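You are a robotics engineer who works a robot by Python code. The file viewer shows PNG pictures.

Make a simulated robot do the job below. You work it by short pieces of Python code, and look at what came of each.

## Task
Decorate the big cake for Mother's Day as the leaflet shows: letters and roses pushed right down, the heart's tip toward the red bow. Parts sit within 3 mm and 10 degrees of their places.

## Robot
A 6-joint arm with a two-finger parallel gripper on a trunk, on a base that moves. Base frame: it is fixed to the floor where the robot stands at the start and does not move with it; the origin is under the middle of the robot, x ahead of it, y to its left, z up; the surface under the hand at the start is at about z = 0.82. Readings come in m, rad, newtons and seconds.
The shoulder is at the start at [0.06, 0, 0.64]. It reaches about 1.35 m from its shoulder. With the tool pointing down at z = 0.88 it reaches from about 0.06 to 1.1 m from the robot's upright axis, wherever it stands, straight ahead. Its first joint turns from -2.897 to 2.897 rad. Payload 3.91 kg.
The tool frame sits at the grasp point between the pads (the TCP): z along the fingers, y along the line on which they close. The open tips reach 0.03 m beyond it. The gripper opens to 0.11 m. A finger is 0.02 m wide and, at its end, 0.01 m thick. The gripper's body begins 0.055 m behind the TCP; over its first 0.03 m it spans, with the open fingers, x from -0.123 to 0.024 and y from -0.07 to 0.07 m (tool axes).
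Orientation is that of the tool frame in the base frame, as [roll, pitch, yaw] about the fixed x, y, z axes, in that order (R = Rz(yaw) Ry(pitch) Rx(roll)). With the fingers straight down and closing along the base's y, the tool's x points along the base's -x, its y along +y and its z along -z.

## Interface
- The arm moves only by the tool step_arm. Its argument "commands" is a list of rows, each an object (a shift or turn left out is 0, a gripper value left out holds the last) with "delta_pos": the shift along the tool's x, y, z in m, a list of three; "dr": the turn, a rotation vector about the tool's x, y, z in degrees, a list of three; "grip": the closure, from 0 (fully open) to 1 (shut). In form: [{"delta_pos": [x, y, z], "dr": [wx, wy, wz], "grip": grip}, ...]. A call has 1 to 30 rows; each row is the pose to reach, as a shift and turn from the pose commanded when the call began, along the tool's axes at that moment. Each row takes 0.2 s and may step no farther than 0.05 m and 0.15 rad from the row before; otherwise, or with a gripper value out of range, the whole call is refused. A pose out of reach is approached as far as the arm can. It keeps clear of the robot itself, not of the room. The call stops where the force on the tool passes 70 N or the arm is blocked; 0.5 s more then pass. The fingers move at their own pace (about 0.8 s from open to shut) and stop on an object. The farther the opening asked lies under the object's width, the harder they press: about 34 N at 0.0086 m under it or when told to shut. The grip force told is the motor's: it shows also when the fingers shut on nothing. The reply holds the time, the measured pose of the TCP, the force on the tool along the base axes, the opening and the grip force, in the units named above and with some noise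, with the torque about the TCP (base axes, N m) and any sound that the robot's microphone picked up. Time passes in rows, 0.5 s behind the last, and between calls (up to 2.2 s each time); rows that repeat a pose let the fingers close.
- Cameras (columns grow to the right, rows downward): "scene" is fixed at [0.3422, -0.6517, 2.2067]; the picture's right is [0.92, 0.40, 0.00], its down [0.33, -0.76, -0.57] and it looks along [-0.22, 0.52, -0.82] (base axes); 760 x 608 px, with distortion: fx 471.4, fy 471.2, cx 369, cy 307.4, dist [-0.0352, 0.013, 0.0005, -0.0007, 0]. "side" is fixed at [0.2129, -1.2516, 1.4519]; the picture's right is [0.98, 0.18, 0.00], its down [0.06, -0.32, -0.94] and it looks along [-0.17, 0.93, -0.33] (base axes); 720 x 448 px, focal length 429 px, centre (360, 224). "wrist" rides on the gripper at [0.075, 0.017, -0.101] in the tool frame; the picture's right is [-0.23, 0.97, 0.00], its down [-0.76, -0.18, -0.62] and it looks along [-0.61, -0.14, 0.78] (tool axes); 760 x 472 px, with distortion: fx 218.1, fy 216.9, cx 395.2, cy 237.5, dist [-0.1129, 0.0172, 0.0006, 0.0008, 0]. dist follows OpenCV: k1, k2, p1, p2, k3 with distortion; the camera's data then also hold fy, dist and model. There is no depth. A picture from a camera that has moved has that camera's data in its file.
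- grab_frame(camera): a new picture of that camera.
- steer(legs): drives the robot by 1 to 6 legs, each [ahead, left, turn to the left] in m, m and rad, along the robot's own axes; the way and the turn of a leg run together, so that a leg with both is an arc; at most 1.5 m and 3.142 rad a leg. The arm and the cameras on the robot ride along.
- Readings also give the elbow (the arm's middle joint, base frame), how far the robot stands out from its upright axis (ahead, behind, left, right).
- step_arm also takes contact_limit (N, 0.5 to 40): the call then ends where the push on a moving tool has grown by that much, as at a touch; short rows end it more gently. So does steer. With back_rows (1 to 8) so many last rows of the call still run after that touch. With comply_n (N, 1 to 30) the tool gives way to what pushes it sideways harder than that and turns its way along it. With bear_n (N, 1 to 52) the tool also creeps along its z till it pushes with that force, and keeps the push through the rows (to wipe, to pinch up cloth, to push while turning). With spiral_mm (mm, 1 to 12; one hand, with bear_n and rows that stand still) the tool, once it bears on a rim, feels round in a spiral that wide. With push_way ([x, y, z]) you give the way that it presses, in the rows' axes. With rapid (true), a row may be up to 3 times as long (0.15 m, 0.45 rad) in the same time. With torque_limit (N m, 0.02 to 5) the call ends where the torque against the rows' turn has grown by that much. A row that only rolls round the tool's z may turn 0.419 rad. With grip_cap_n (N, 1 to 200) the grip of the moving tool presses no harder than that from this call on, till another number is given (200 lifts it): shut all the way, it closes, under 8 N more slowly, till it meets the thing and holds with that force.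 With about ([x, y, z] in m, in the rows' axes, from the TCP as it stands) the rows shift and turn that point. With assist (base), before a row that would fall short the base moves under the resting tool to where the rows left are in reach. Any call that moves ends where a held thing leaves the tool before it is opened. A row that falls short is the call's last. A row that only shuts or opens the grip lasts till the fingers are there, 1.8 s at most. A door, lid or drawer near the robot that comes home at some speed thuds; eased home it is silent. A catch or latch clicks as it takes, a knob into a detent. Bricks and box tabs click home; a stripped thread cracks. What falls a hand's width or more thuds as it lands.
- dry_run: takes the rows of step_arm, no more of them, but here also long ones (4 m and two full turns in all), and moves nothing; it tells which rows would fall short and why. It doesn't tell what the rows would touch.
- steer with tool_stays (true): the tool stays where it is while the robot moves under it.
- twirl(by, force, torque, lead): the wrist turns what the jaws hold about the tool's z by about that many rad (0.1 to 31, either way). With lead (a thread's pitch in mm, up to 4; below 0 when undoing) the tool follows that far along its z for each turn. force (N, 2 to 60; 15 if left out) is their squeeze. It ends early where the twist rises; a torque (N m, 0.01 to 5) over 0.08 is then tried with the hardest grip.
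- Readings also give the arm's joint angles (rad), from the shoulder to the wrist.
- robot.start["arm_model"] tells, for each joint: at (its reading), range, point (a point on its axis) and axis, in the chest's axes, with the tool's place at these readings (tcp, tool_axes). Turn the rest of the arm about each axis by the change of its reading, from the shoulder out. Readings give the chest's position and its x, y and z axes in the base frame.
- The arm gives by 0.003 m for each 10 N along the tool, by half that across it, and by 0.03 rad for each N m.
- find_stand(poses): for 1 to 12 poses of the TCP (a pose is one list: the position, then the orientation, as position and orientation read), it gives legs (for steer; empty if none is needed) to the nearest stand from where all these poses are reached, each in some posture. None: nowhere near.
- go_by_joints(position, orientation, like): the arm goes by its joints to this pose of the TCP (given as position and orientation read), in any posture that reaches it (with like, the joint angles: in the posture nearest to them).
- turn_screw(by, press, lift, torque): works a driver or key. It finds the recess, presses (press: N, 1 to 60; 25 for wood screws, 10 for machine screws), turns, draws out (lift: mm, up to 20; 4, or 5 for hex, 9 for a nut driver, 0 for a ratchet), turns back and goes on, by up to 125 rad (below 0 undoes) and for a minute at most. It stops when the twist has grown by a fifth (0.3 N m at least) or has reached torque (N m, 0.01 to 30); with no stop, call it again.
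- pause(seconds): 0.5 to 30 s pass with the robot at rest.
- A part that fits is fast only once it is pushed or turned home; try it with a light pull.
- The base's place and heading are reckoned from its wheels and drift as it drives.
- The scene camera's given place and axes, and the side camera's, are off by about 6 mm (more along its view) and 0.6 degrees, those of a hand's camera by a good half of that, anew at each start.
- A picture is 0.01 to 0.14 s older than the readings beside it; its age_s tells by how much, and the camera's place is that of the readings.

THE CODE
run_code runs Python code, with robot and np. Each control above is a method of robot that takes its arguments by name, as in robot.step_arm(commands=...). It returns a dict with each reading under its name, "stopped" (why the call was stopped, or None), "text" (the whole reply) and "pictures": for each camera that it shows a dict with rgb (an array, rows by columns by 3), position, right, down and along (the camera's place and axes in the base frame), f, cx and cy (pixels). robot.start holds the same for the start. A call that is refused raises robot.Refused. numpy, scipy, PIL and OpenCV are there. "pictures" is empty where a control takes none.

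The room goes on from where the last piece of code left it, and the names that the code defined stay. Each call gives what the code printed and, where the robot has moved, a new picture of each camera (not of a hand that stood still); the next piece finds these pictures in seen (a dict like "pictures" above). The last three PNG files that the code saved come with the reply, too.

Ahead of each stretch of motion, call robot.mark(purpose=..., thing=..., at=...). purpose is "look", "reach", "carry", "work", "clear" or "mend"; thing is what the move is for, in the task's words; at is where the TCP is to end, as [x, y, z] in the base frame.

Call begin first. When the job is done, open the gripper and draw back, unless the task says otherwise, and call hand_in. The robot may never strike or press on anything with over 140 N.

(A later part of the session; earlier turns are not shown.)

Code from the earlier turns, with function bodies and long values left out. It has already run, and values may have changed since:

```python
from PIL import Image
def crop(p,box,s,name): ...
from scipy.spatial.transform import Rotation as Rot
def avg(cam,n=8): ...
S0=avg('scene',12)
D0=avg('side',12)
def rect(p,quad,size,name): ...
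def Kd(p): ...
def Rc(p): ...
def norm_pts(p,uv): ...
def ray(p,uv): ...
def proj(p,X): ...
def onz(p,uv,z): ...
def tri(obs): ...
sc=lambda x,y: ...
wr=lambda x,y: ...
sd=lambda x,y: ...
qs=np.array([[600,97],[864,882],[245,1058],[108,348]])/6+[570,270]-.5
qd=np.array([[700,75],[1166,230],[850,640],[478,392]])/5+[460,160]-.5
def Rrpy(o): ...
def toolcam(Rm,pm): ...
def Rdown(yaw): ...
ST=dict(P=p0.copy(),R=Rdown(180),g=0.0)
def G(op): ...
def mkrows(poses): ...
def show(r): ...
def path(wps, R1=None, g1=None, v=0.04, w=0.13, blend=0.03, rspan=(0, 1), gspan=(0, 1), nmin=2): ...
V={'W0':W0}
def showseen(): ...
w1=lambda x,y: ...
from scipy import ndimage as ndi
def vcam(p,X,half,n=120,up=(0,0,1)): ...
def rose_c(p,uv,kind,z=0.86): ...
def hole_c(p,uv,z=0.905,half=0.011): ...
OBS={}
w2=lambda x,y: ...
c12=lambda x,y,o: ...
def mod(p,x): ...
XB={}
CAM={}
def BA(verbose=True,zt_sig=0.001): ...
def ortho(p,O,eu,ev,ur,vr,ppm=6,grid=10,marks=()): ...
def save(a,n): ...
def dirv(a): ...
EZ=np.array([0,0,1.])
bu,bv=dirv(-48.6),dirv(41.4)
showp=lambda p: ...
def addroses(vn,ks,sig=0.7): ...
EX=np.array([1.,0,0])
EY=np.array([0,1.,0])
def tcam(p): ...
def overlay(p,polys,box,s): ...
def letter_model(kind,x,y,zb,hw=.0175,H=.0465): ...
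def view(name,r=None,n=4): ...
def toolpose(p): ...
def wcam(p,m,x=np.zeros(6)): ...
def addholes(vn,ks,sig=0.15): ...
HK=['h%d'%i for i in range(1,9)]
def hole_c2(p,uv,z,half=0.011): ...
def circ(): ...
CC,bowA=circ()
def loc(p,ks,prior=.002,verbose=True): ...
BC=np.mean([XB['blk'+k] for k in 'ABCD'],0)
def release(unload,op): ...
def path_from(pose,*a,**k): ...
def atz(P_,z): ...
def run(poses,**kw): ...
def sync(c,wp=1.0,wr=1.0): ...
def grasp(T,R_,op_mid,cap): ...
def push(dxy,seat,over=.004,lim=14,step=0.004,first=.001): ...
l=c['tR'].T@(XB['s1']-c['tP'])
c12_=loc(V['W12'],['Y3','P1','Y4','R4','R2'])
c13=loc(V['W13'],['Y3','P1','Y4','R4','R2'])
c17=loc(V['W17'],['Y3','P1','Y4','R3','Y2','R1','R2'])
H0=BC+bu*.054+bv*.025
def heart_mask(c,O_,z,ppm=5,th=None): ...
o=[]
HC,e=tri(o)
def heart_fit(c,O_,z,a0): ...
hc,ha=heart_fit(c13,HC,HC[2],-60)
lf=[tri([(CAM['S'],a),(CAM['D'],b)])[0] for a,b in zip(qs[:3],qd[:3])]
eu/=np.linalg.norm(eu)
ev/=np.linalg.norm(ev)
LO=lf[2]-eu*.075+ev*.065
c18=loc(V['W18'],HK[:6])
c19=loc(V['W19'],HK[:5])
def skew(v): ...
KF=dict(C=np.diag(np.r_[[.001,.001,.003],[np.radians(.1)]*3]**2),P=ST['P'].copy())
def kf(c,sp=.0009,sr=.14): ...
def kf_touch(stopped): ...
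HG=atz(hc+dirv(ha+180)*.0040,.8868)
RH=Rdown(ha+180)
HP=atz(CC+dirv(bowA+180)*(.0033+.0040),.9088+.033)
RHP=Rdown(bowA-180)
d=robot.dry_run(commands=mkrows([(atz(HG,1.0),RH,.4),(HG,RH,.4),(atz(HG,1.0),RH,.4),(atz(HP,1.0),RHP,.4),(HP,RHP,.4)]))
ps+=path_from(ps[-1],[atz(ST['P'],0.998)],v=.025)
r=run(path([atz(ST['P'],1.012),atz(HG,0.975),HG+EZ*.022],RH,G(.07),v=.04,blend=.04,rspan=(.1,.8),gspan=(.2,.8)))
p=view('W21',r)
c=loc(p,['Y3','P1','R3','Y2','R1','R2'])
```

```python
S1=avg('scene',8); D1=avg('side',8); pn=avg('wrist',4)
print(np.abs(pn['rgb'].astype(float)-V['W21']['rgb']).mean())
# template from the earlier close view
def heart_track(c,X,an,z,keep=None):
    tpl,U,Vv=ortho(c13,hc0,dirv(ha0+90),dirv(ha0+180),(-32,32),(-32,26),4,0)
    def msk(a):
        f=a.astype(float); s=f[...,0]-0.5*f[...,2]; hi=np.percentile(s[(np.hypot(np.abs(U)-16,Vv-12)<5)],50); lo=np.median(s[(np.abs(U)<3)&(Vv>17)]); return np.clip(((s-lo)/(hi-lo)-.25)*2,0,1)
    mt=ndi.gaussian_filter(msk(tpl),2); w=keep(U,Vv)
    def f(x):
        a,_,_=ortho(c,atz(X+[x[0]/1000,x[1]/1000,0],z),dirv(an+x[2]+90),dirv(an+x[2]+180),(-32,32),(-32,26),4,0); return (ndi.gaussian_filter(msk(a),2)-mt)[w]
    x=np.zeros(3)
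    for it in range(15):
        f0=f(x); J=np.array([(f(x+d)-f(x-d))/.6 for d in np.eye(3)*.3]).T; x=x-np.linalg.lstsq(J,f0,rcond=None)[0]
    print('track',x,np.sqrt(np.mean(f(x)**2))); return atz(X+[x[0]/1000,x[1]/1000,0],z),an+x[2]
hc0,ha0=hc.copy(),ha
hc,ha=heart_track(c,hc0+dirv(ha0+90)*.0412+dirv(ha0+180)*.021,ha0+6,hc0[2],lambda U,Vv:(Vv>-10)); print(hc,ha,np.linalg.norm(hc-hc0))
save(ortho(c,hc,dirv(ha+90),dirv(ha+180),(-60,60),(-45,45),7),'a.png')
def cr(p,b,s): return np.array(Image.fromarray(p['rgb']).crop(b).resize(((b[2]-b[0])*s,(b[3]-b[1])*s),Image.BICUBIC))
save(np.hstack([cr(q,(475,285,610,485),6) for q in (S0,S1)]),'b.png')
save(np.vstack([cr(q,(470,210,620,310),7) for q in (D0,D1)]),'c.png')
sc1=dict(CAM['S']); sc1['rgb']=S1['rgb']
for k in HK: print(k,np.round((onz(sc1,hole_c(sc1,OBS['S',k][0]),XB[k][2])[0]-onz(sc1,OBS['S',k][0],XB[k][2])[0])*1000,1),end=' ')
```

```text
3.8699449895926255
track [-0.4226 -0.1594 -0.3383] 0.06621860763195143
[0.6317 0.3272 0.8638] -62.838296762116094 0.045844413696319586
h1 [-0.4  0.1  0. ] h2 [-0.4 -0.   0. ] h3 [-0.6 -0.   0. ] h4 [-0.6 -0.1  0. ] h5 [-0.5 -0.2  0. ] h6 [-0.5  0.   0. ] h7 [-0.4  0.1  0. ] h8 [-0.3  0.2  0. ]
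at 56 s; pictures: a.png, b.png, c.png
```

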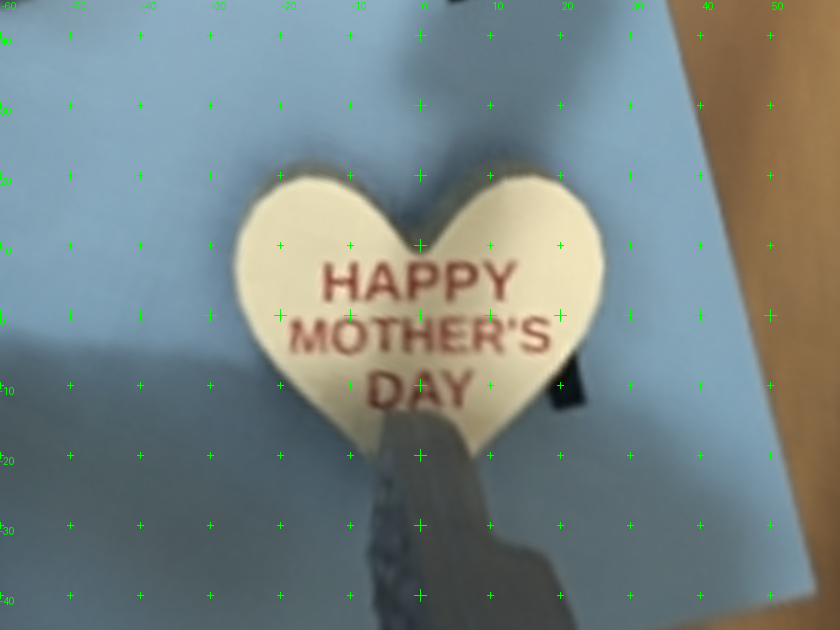

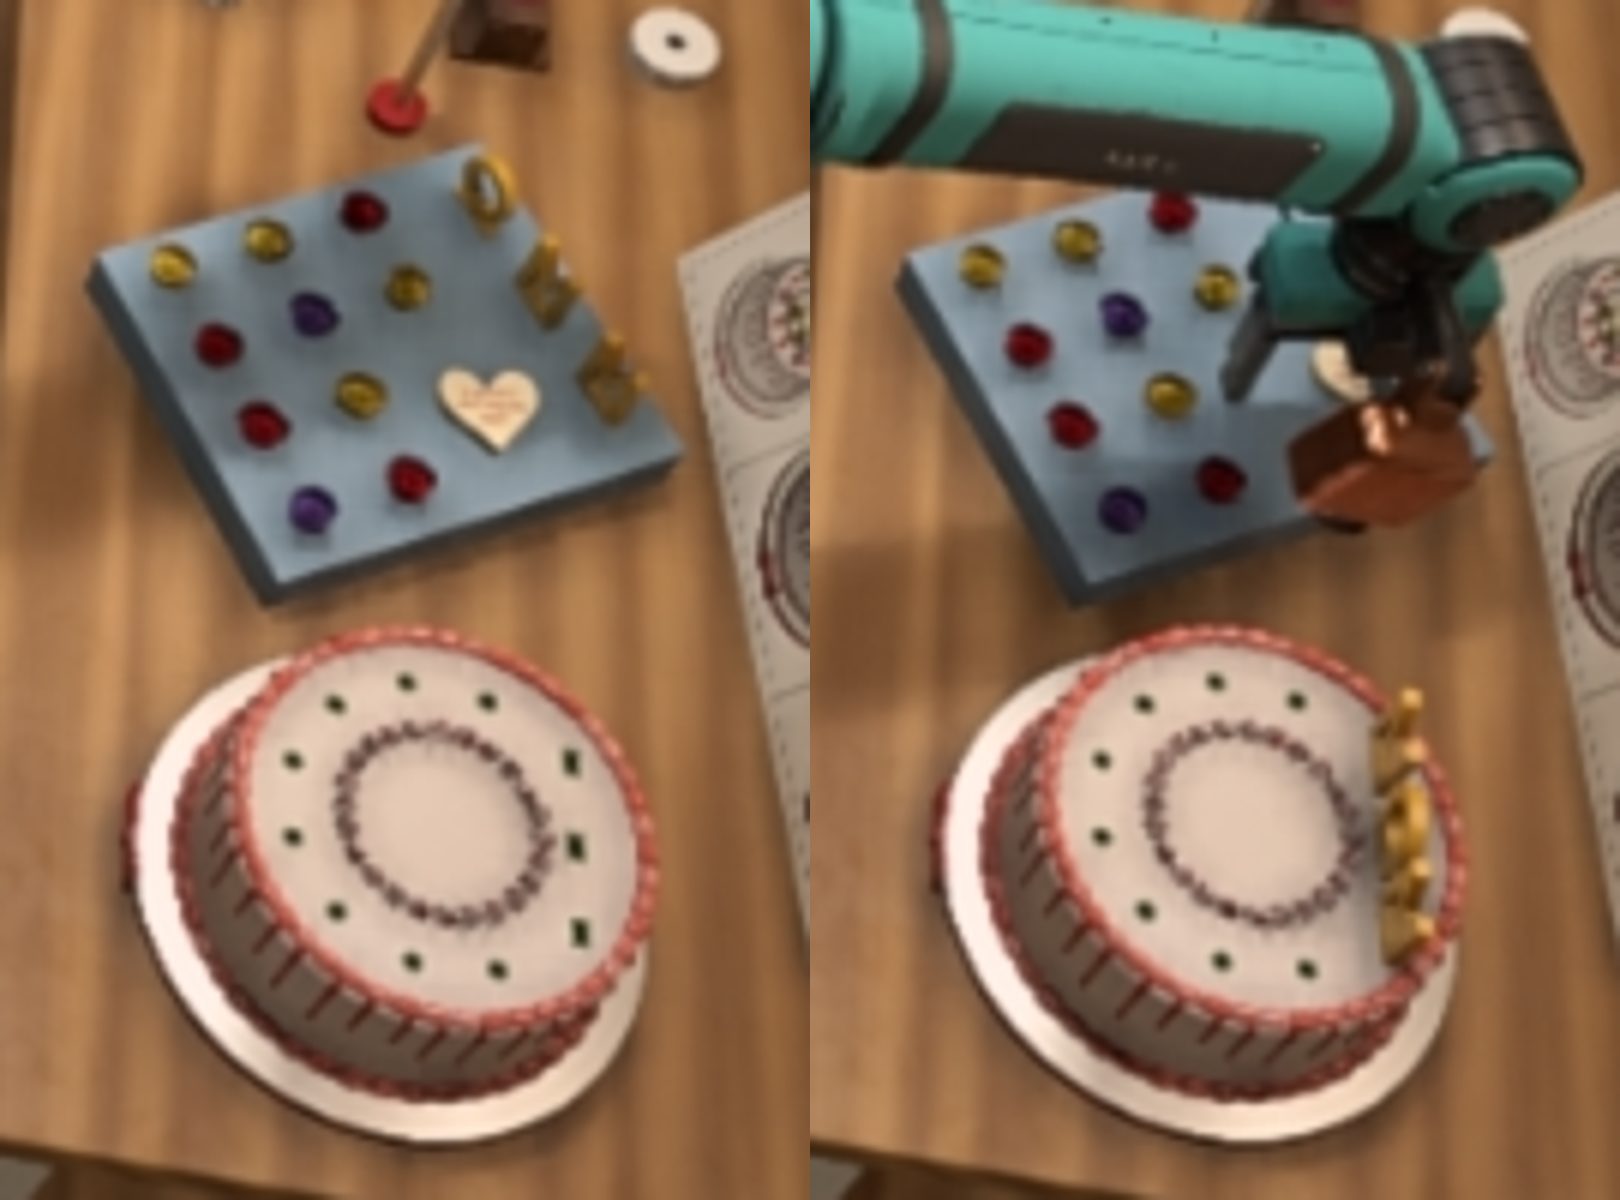

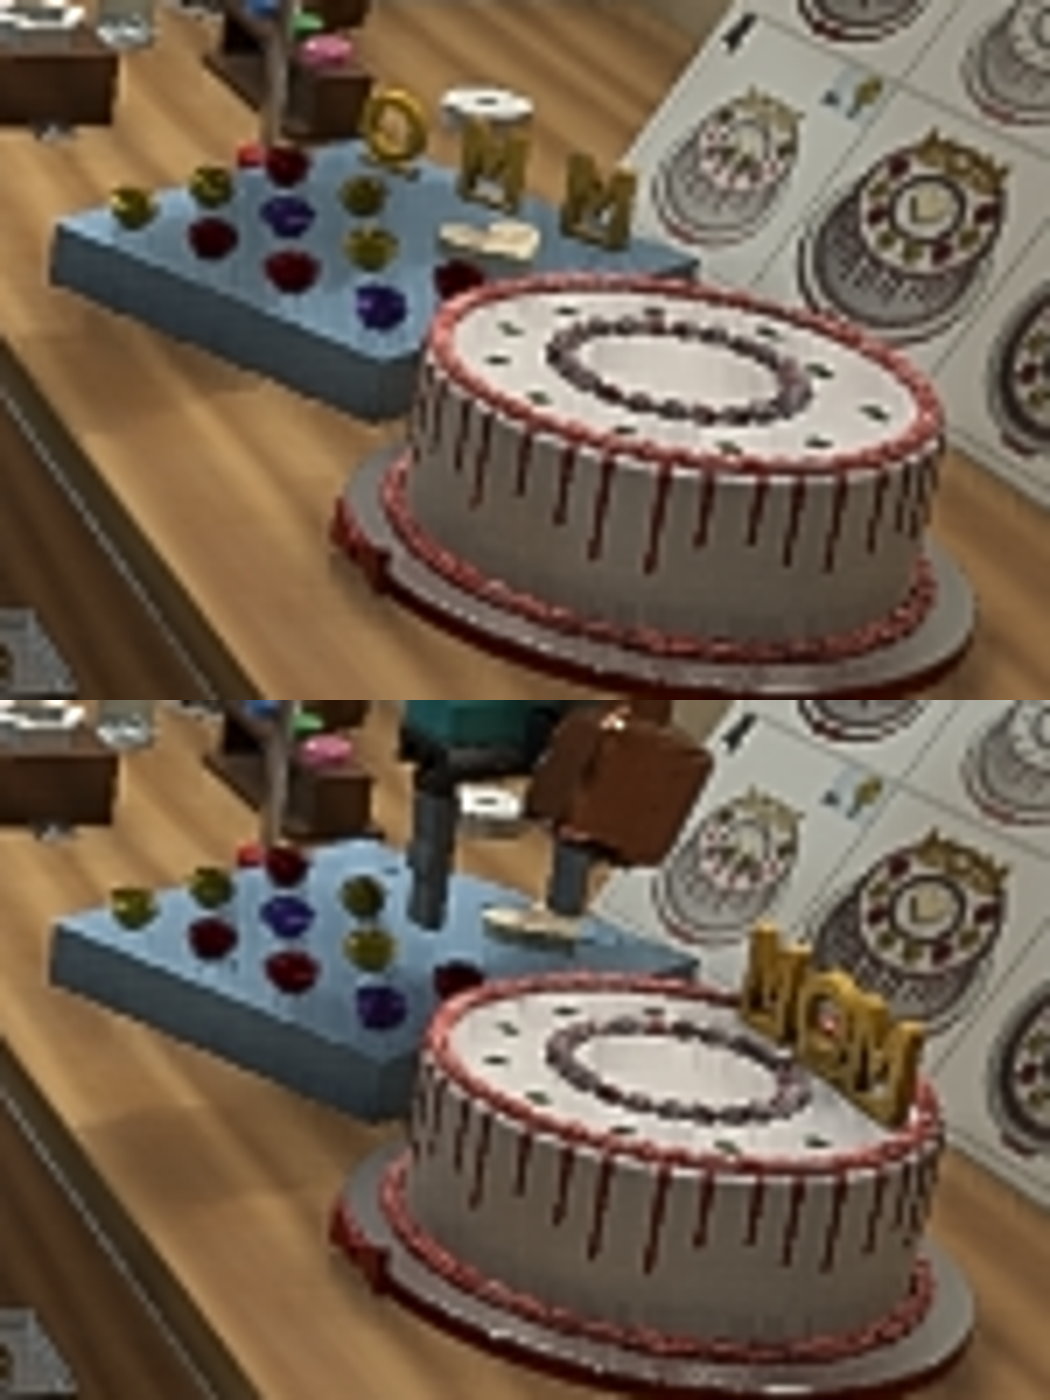

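```python
for k in HK+['s1','s2','s3']: XB[k]=XB[k]+[-.0006,-.0001,0]
CC,bowA=circ()
HG=atz(hc+dirv(ha+180)*.0040,.8868); RH=Rdown(ha+180)
robot.mark(purpose='reach',thing='heart',at=HG.tolist())
r=run(path([HG+EZ*.018],RH,v=.02))
p=view('W22',r); c=loc(p,['Y3','P1','R3','Y2','R1','R2','Y4']); kf(c)
h2_,a2_=heart_track(c,hc,ha,hc[2],lambda U,Vv:(Vv>-32)&(np.abs(U)<29))
assert np.linalg.norm(h2_-hc)<.003
hc,ha=h2_,a2_; HG=atz(hc+dirv(ha+180)*.0040,.8868); RH=Rdown(ha+180)
r=run(path([HG],RH,v=.009))
p=view('W23',r); c=loc(p,['Y3','P1','R3','Y2','R1','R2','Y4']); kf(c)
h2_,a2_=heart_track(c,hc,ha,hc[2],lambda U,Vv:(Vv>-32)&(np.abs(U)<29)); print(c['tR'].T@(h2_-c['tP']))
crop(p,(300,140,500,280),6,'a.png')
```

```text
centre [0.6133 0.0191 0.9088] 0.07250732087140908 [-0.04  0.03 -0.03  0.09 -0.02 -0.11  0.05  0.03] [ 82.9 114.3 145.8 177.2 208.6 240.  271.3 302.6] 192.83850049320364
t 56.8 stop None pos [0.6283, 0.3303, 0.9048] d_mm [-1.6 -0.4  0. ] drot [-0.19  0.   -0.11] F [0.0, 0.4, -0.3] T [0.03, 0.0, -0.01] op 0.0699 gf 0.1 {}
now [0.6283 0.3296 0.905 ] [-1.6 -1.2  0.2] [-0.18  0.05 -0.15]
Y3 P1 R3 Y2 R1 R2 Y4 loc [0.6287 0.3308 0.9052] shift [0.3 1.2 0.1] vs cmd [-1.2  0.1  0.4] rms 0.38
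kf innov [-1.2  0.1  0.4] [-0.2   0.07 -0.14] applied [-0.4  0.   0.1] [-0.04  0.02 -0.02]
track [-0.4498  0.2334  0.2195] 0.22404827770010685
t 57.8 stop None pos [0.6292, 0.3279, 0.8877] d_mm [-0.2 -3.1  0.9] drot [-0.17  0.21  0.13] F [0.5, 0.3, 0.2] T [-0.01, 0.0, -0.05] op 0.0699 gf 0.1 {}
now [0.629  0.3282 0.8874] [-0.5 -2.8  0.6] [-0.2   0.2   0.11]
Y3 P1 R3 Y2 R1 R2 Y4 loc [0.6296 0.3301 0.8871] shift [ 0.6  1.9 -0.3] vs cmd [ 0.1 -0.9  0.3] rms 0.45
kf innov [ 0.1 -0.9  0.3] [-0.23  0.21  0.12] applied [-0.  -0.3  0.1] [-0.04  0.04  0.02]
track [ 0.3603 -0.72    0.3422] 0.21647804812293414
[-0.0039  0.0004  0.0233]
at 58 s; pictures: scene, wrist, side, a.png
```

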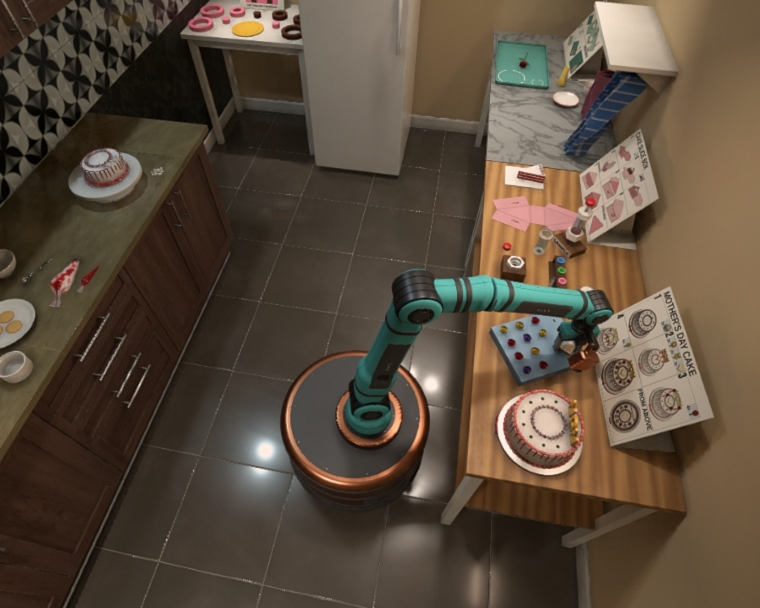

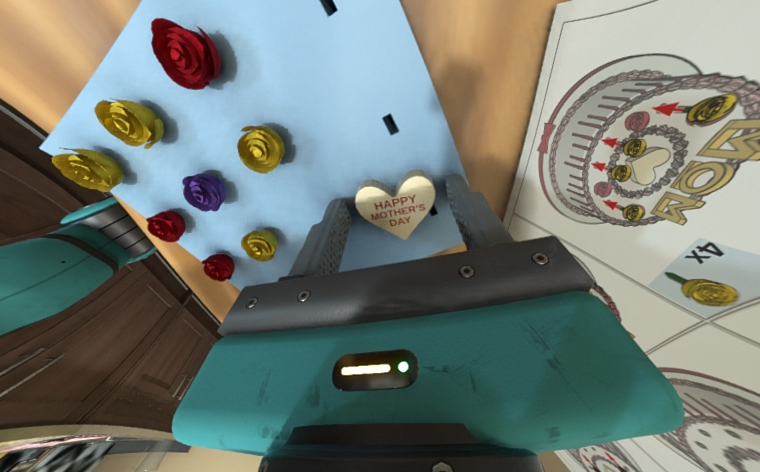

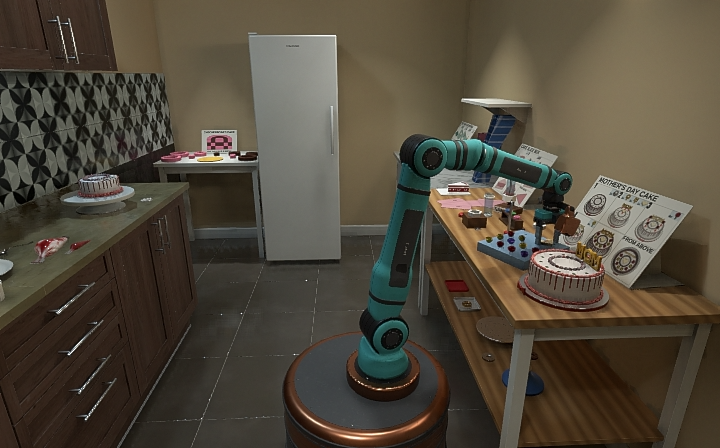

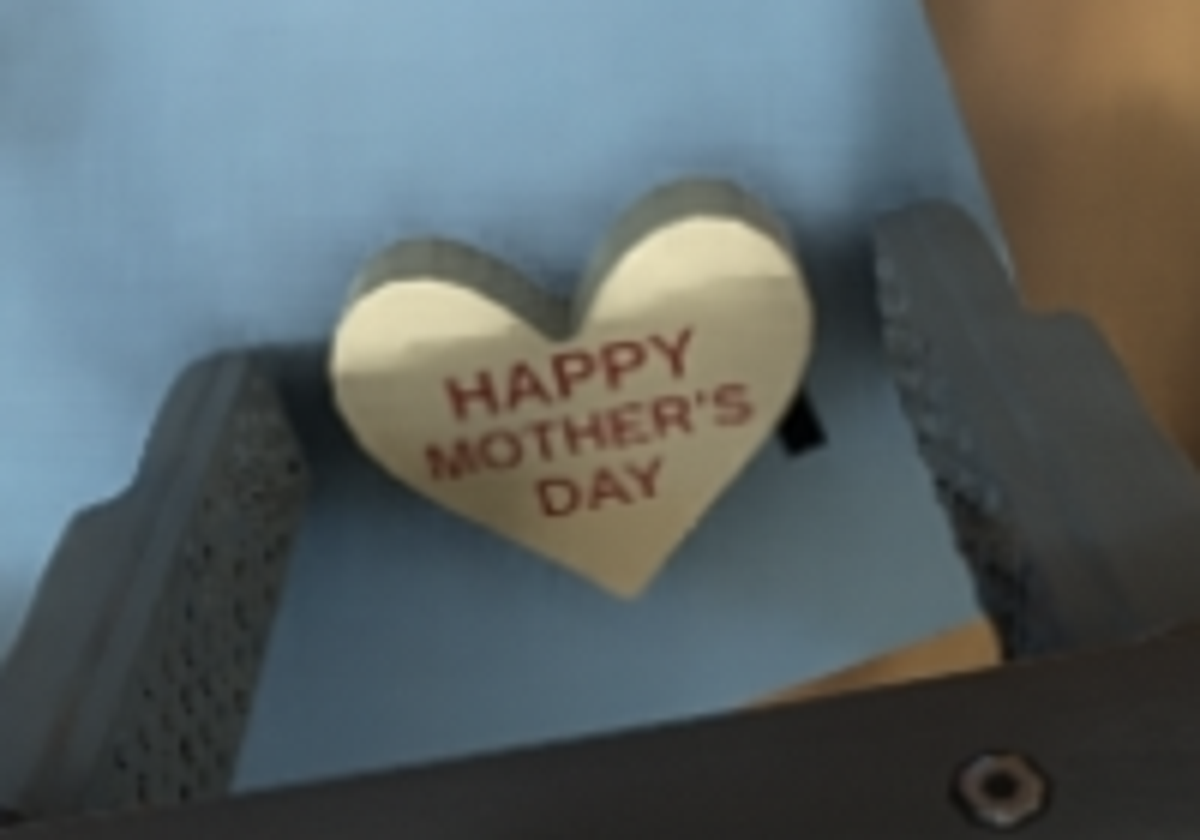

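```python
r=run([(ST['P'],ST['R'],G(.06)),(ST['P'],ST['R'],1.0)],grip_cap_n=8)
p=view('W24',r); c=loc(p,['Y3','P1','R3','Y2','R1','R2','Y4']); kf(c); c24=c
assert .048<r['opening']<.055
HP=atz(CC+dirv(bowA+180)*(.0033+.0040),.9088+.0335); RHP=Rdown(bowA-180)
robot.mark(purpose='carry',thing='heart',at=HP.tolist())
r=run(path([atz(ST['P'],0.985),atz(HP,1.01),HP+EZ*.018],RHP,v=.034,w=.14,blend=.04,rspan=(.12,.88)))
p=view('W25',r); c=loc(p,HK); kf(c); print(r['joint angles'])
save(np.hstack([ortho(tcam(V[k]),np.array([0,0,.0233]),EY,EX,(-45,45),(-45,35),8) for k in ('W24','W25')]),'a.png')
```

```text
t 59.4 stop None pos [0.6283, 0.329, 0.8869] d_mm [-1.1 -1.7  0. ] drot [-0.02 -0.04  0.11] F [0.2, 0.5, 0.4] T [0.07, 0.0, -0.01] op 0.0519 gf 8.4 {'mean force': [-0.11, -0.08, 0.23]}
now [0.6285 0.3291 0.8872] [-0.9 -1.6  0.3] [ 0.04 -0.    0.09]
Y3 P1 R3 Y2 R1 R2 Y4 loc [0.629  0.3299 0.8867] shift [ 0.4  0.8 -0.5] vs cmd [-0.5 -0.8 -0.1] rms 0.46
kf innov [-0.5 -0.8 -0.1] [-0.    0.01  0.1 ] applied [-0.1 -0.2 -0. ] [-0.    0.    0.02]
t 64.8 stop None pos [0.6195, 0.021, 0.9597] d_mm [-0.9  0.3 -0.6] drot [ 0.32 -0.22  0.11] F [-0.9, 0.3, -0.6] T [0.0, 0.02, 0.02] op 0.0519 gf 8.2 {}
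now [0.62   0.0211 0.9599] [-0.5  0.4 -0.4] [ 0.28 -0.14  0.09]
h1 h7 h8 loc [0.6212 0.0196 0.9589] shift [ 1.2 -1.5 -0.9] vs cmd [ 0.8 -1.1 -1.4] rms 0.12
kf innov [ 0.8 -1.1 -1.4] [ 0.27 -0.16 -0.03] applied [ 0.2 -0.4 -0.6] [ 0.06 -0.03  0.01]
[-0.037, -0.059, 0.0, 1.838, 0.003, 1.356, 2.951]
at 65 s; pictures: scene, wrist, side, a.png
```

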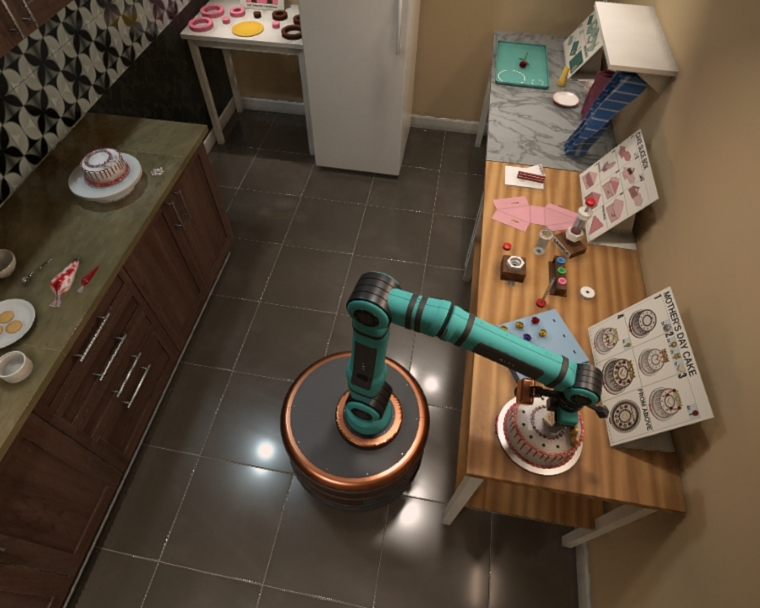

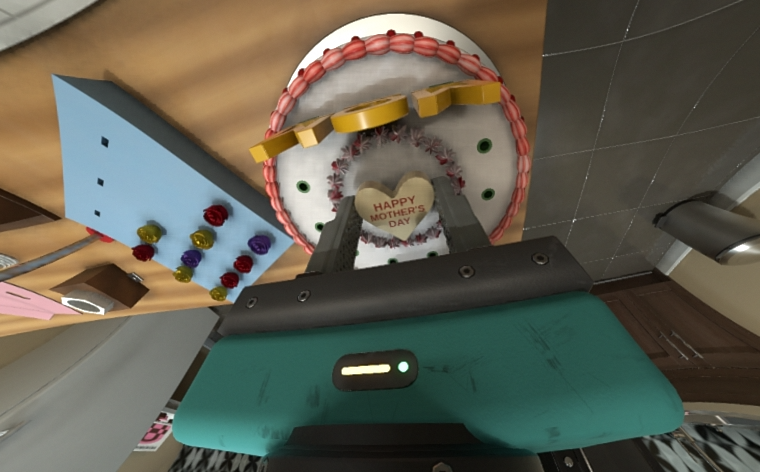

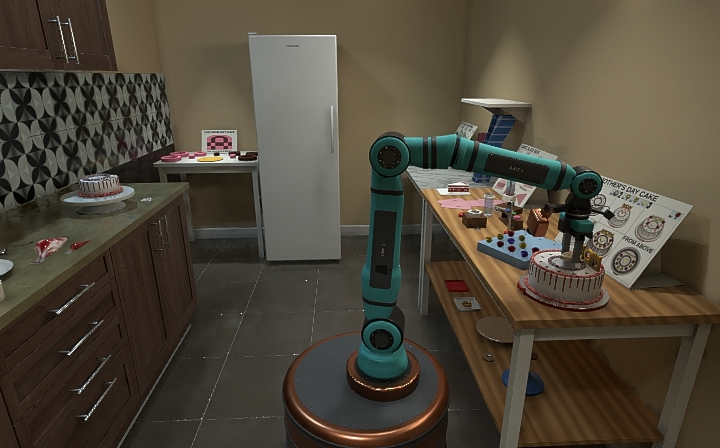

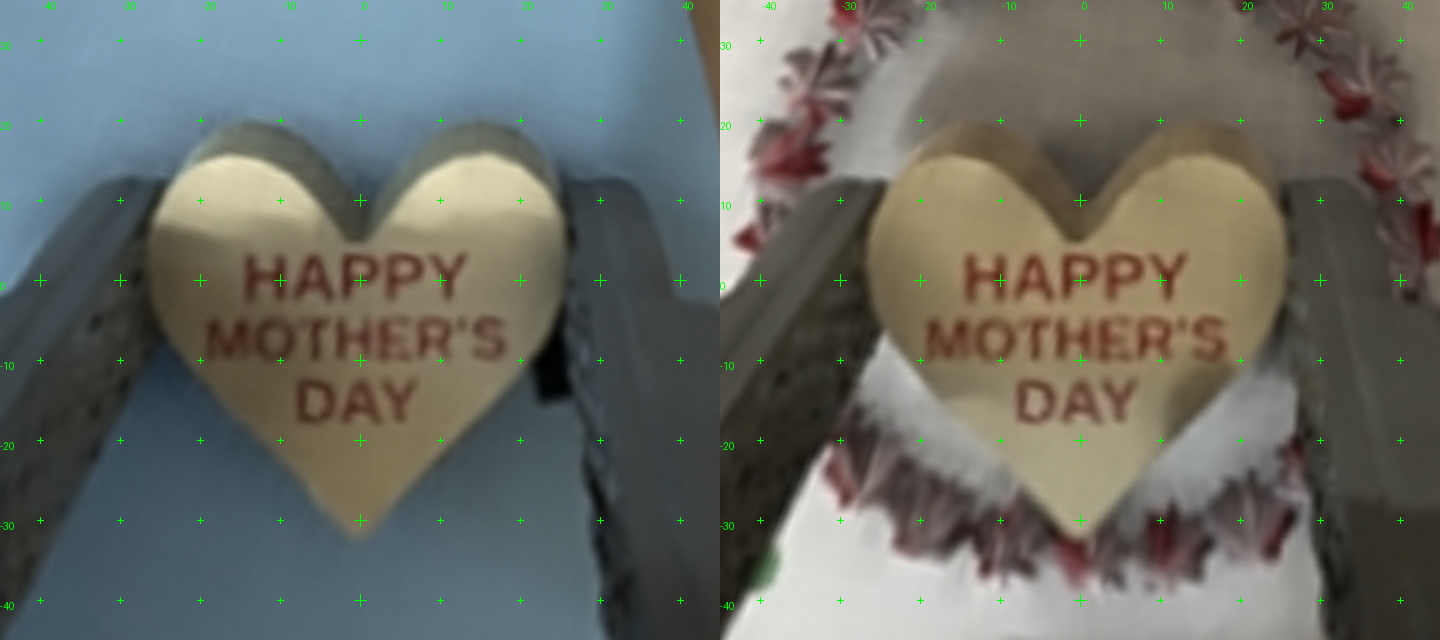

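```python
l=c['tR'].T@(CC-c['tP']); print(l)
want=np.array([-.0083,-.0003,.0333])
dW=CC-(c['tP']+c['tR']@want); d=ST['R'].T@dW; print(d)
r=push(d[:2]*.85,d[2],over=.0012,lim=6,first=.002)
kf_touch(bool(r['stopped']))
p=view('W26',r); c=loc(p,HK); print(c['tR'].T@(CC-c['tP']))
save(ortho(c,CC+EZ*.010,dirv(bowA+90),dirv(bowA+180),(-80,80),(-50,80),8),'a.png')
```

```text
[-0.008  -0.0011  0.0501]
[ 0.0004 -0.0008  0.0168]
t 67.1 stop None pos [0.6204, 0.0208, 0.943] d_mm [-0.4 -0.3  1.3] drot [ 0.15 -0.22  0.1 ] F [0.5, -0.6, 4.9] T [-0.03, 0.02, 0.0] op 0.0519 gf 8.3 {'mean force': [1.13, -0.84, 4.75]}
now [0.6201 0.0205 0.9429] [-0.7 -0.6  1.1] [ 0.14 -0.17  0.08]
h1 h7 h8 loc [0.6217 0.0196 0.9424] shift [ 1.5 -0.9 -0.5] vs cmd [ 0.9 -1.6  0.7] rms 0.1
[-0.0084 -0.0014  0.0335]
at 67 s; pictures: scene, wrist, side, a.png
```

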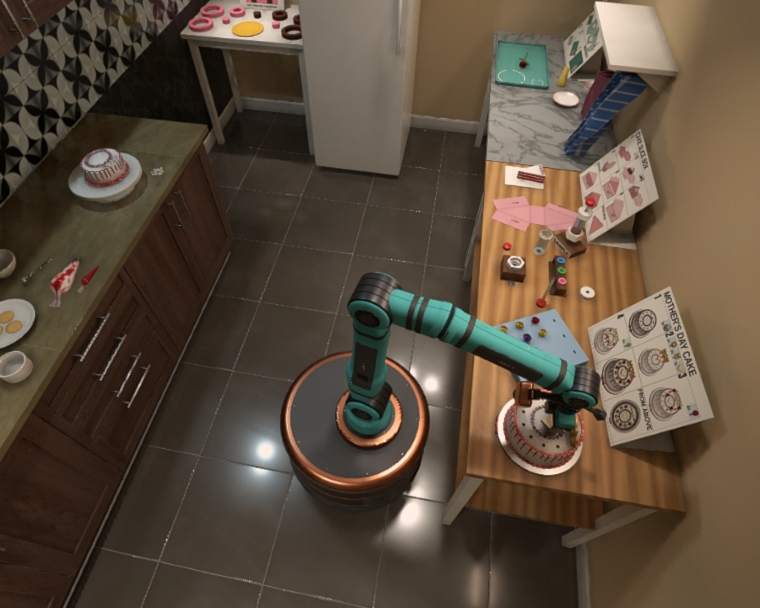

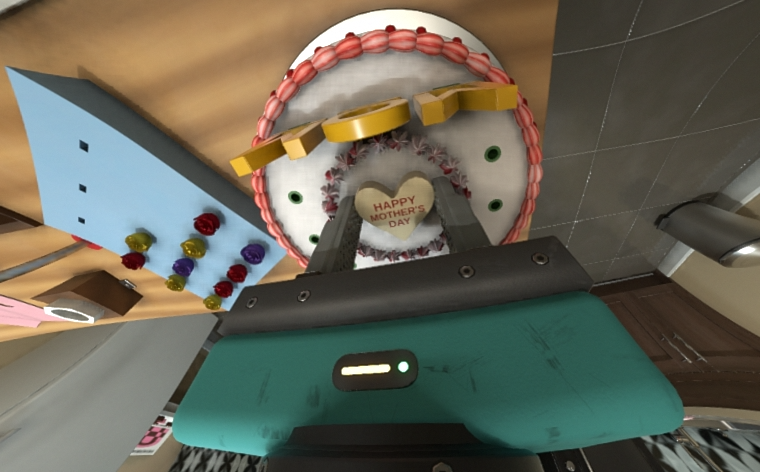

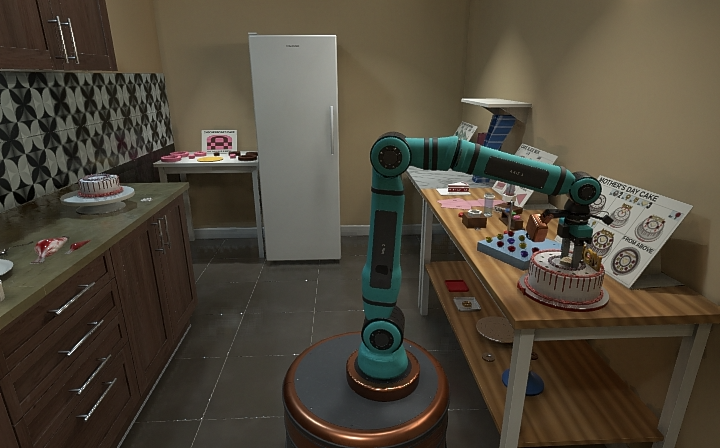

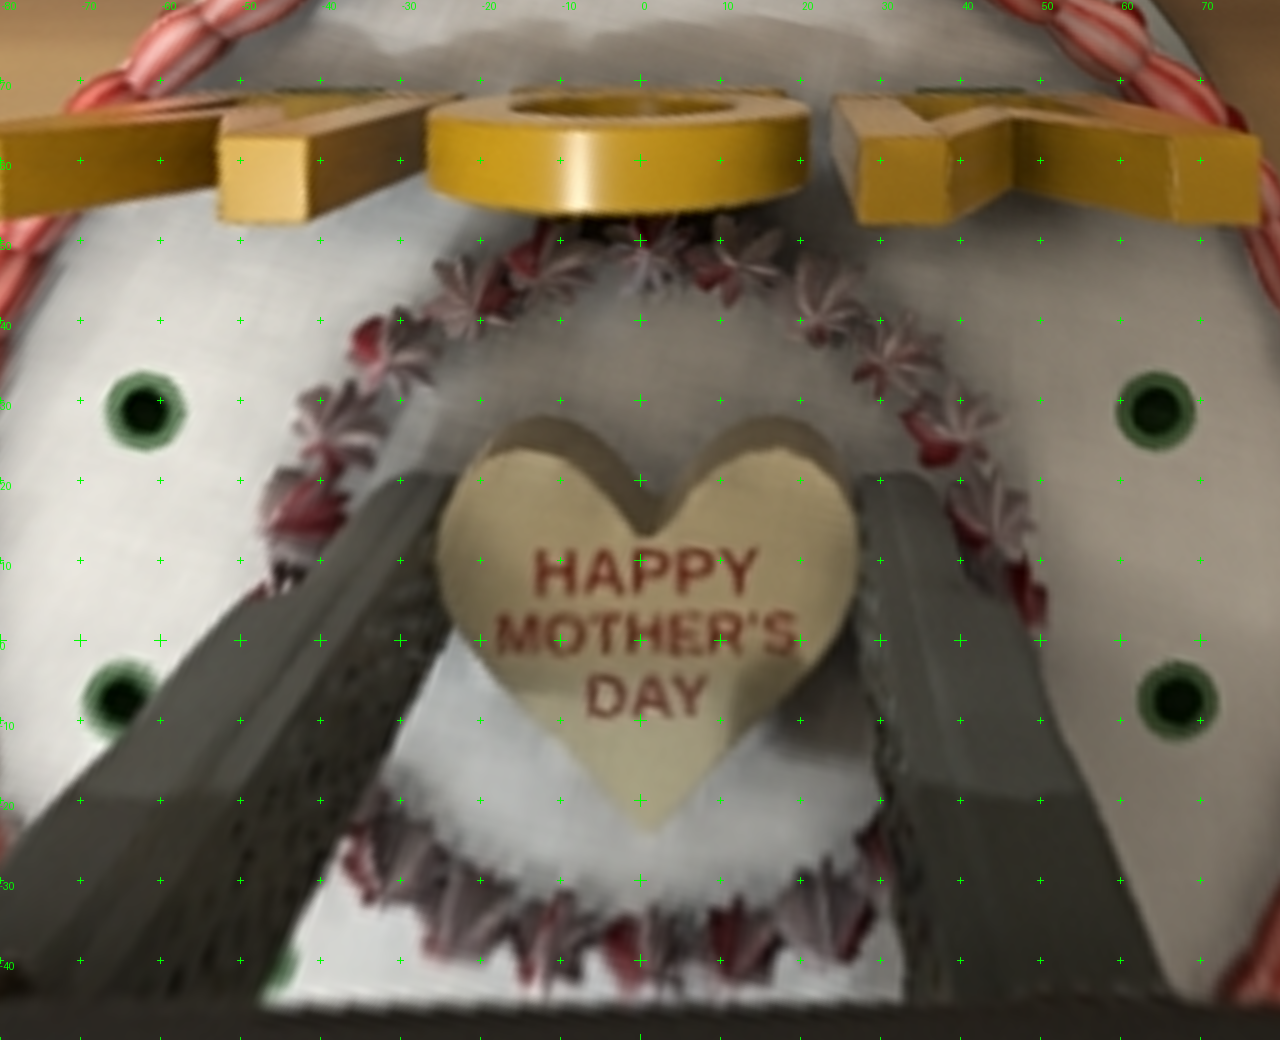

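```python
robot.mark(purpose='clear',thing='heart',at=atz(ST['P'],0.995).tolist())
ps=release(.0008,.058); ps+=path_from(ps[-1],[atz(ST['P'],0.995)],v=.022)
r=run(ps); p=view('W27',r); c=loc(p,HK); kf(c); c27=c
save(ortho(c,CC+EZ*.010,dirv(bowA+90),dirv(bowA+180),(-80,80),(-80,80),6),'b.png')
left=['R1','R2','R3','R4','Y1','Y2','Y3','Y4','P1','P2']
ZG=0.8905
def check_block():
    s=dict(CAM['S']); s['rgb']=avg('scene',2)['rgb']; return s
def reach(k,yaw,thing,name):
    T=atz(XB[k],ZG); robot.mark(purpose='reach',thing=thing,at=T.tolist())
    r=run(path([atz(ST['P'],max(ST['P'][2]+.008,1.0)),atz(T,0.985),T+EZ*.025],Rdown(yaw),G(.042),v=.04,blend=.04,rspan=(.1,.8),gspan=(.2,.7)))
    p=view(name,r); c=loc(p,left); kf(c)
    u=proj(c,XB[k])[0]; cc,dia=rose_c(c,u,k[0],XB[k][2]); X=onz(c,cc,XB[k][2])[0]; print('rose',k,X,np.round((X-XB[k])*1000,1),dia)
    return p,c,X,dia
p,c,X,dia=reach('R4',30,'red rose','W28')
save(ortho(c,XB['R4'],c['tR'][:,1],c['tR'][:,0],(-50,50),(-35,35),10,5),'a.png')
crop(V['W26'],(110,200,280,320),8,'c.png')
```

```text
t 69.0 stop None pos [0.6198, 0.0212, 0.9946] d_mm [-1.   0.1 -0.4] drot [ 0.24 -0.08  0.11] F [-0.3, -0.3, -0.1] T [0.01, -0.01, 0.0] op 0.0579 gf 0.1 {}
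now [0.6195 0.0201 0.9946] [-1.3 -1.1 -0.4] [ 0.21 -0.06  0.08]
h1 h4 h5 h7 h8 loc [0.6214 0.0195 0.9936] shift [ 1.9 -0.6 -0.9] vs cmd [ 0.6 -1.7 -1.4] rms 0.1
kf innov [ 0.6 -1.7 -1.4] [ 0.2  -0.06 -0.04] applied [ 0.3 -0.9 -1.2] [ 0.07 -0.02 -0.01]
t 70.9 stop None pos [0.5778, 0.1916, 0.9871] d_mm [  7.2 -35.5  71.6] drot [ 0.47 -0.07 -2.38] F [0.5, 0.7, 0.2] T [0.02, 0.01, -0.01] op 0.043 gf 0.0 {}
now [0.5783 0.192  0.9872] [  7.7 -35.2  71.7] [ 0.47 -0.06 -2.39]
R1 R3 R4 Y3 Y4 P1 P2 loc [0.58   0.1924 0.9865] shift [ 1.8  0.4 -0.7] vs cmd [  9.4 -34.8  71. ] rms 0.21
kf innov [  9.4 -34.8  71. ] [ 0.47 -0.05 -2.38] applied [  4.7 -13.   36. ] [ 0.71  0.15 -0.6 ]
rose R4 [0.5702 0.2273 0.8646] [-0.4  0.2  0. ] 0.02480364609795098
at 71 s; pictures: scene, wrist, side, b.png, a.png, c.png
```

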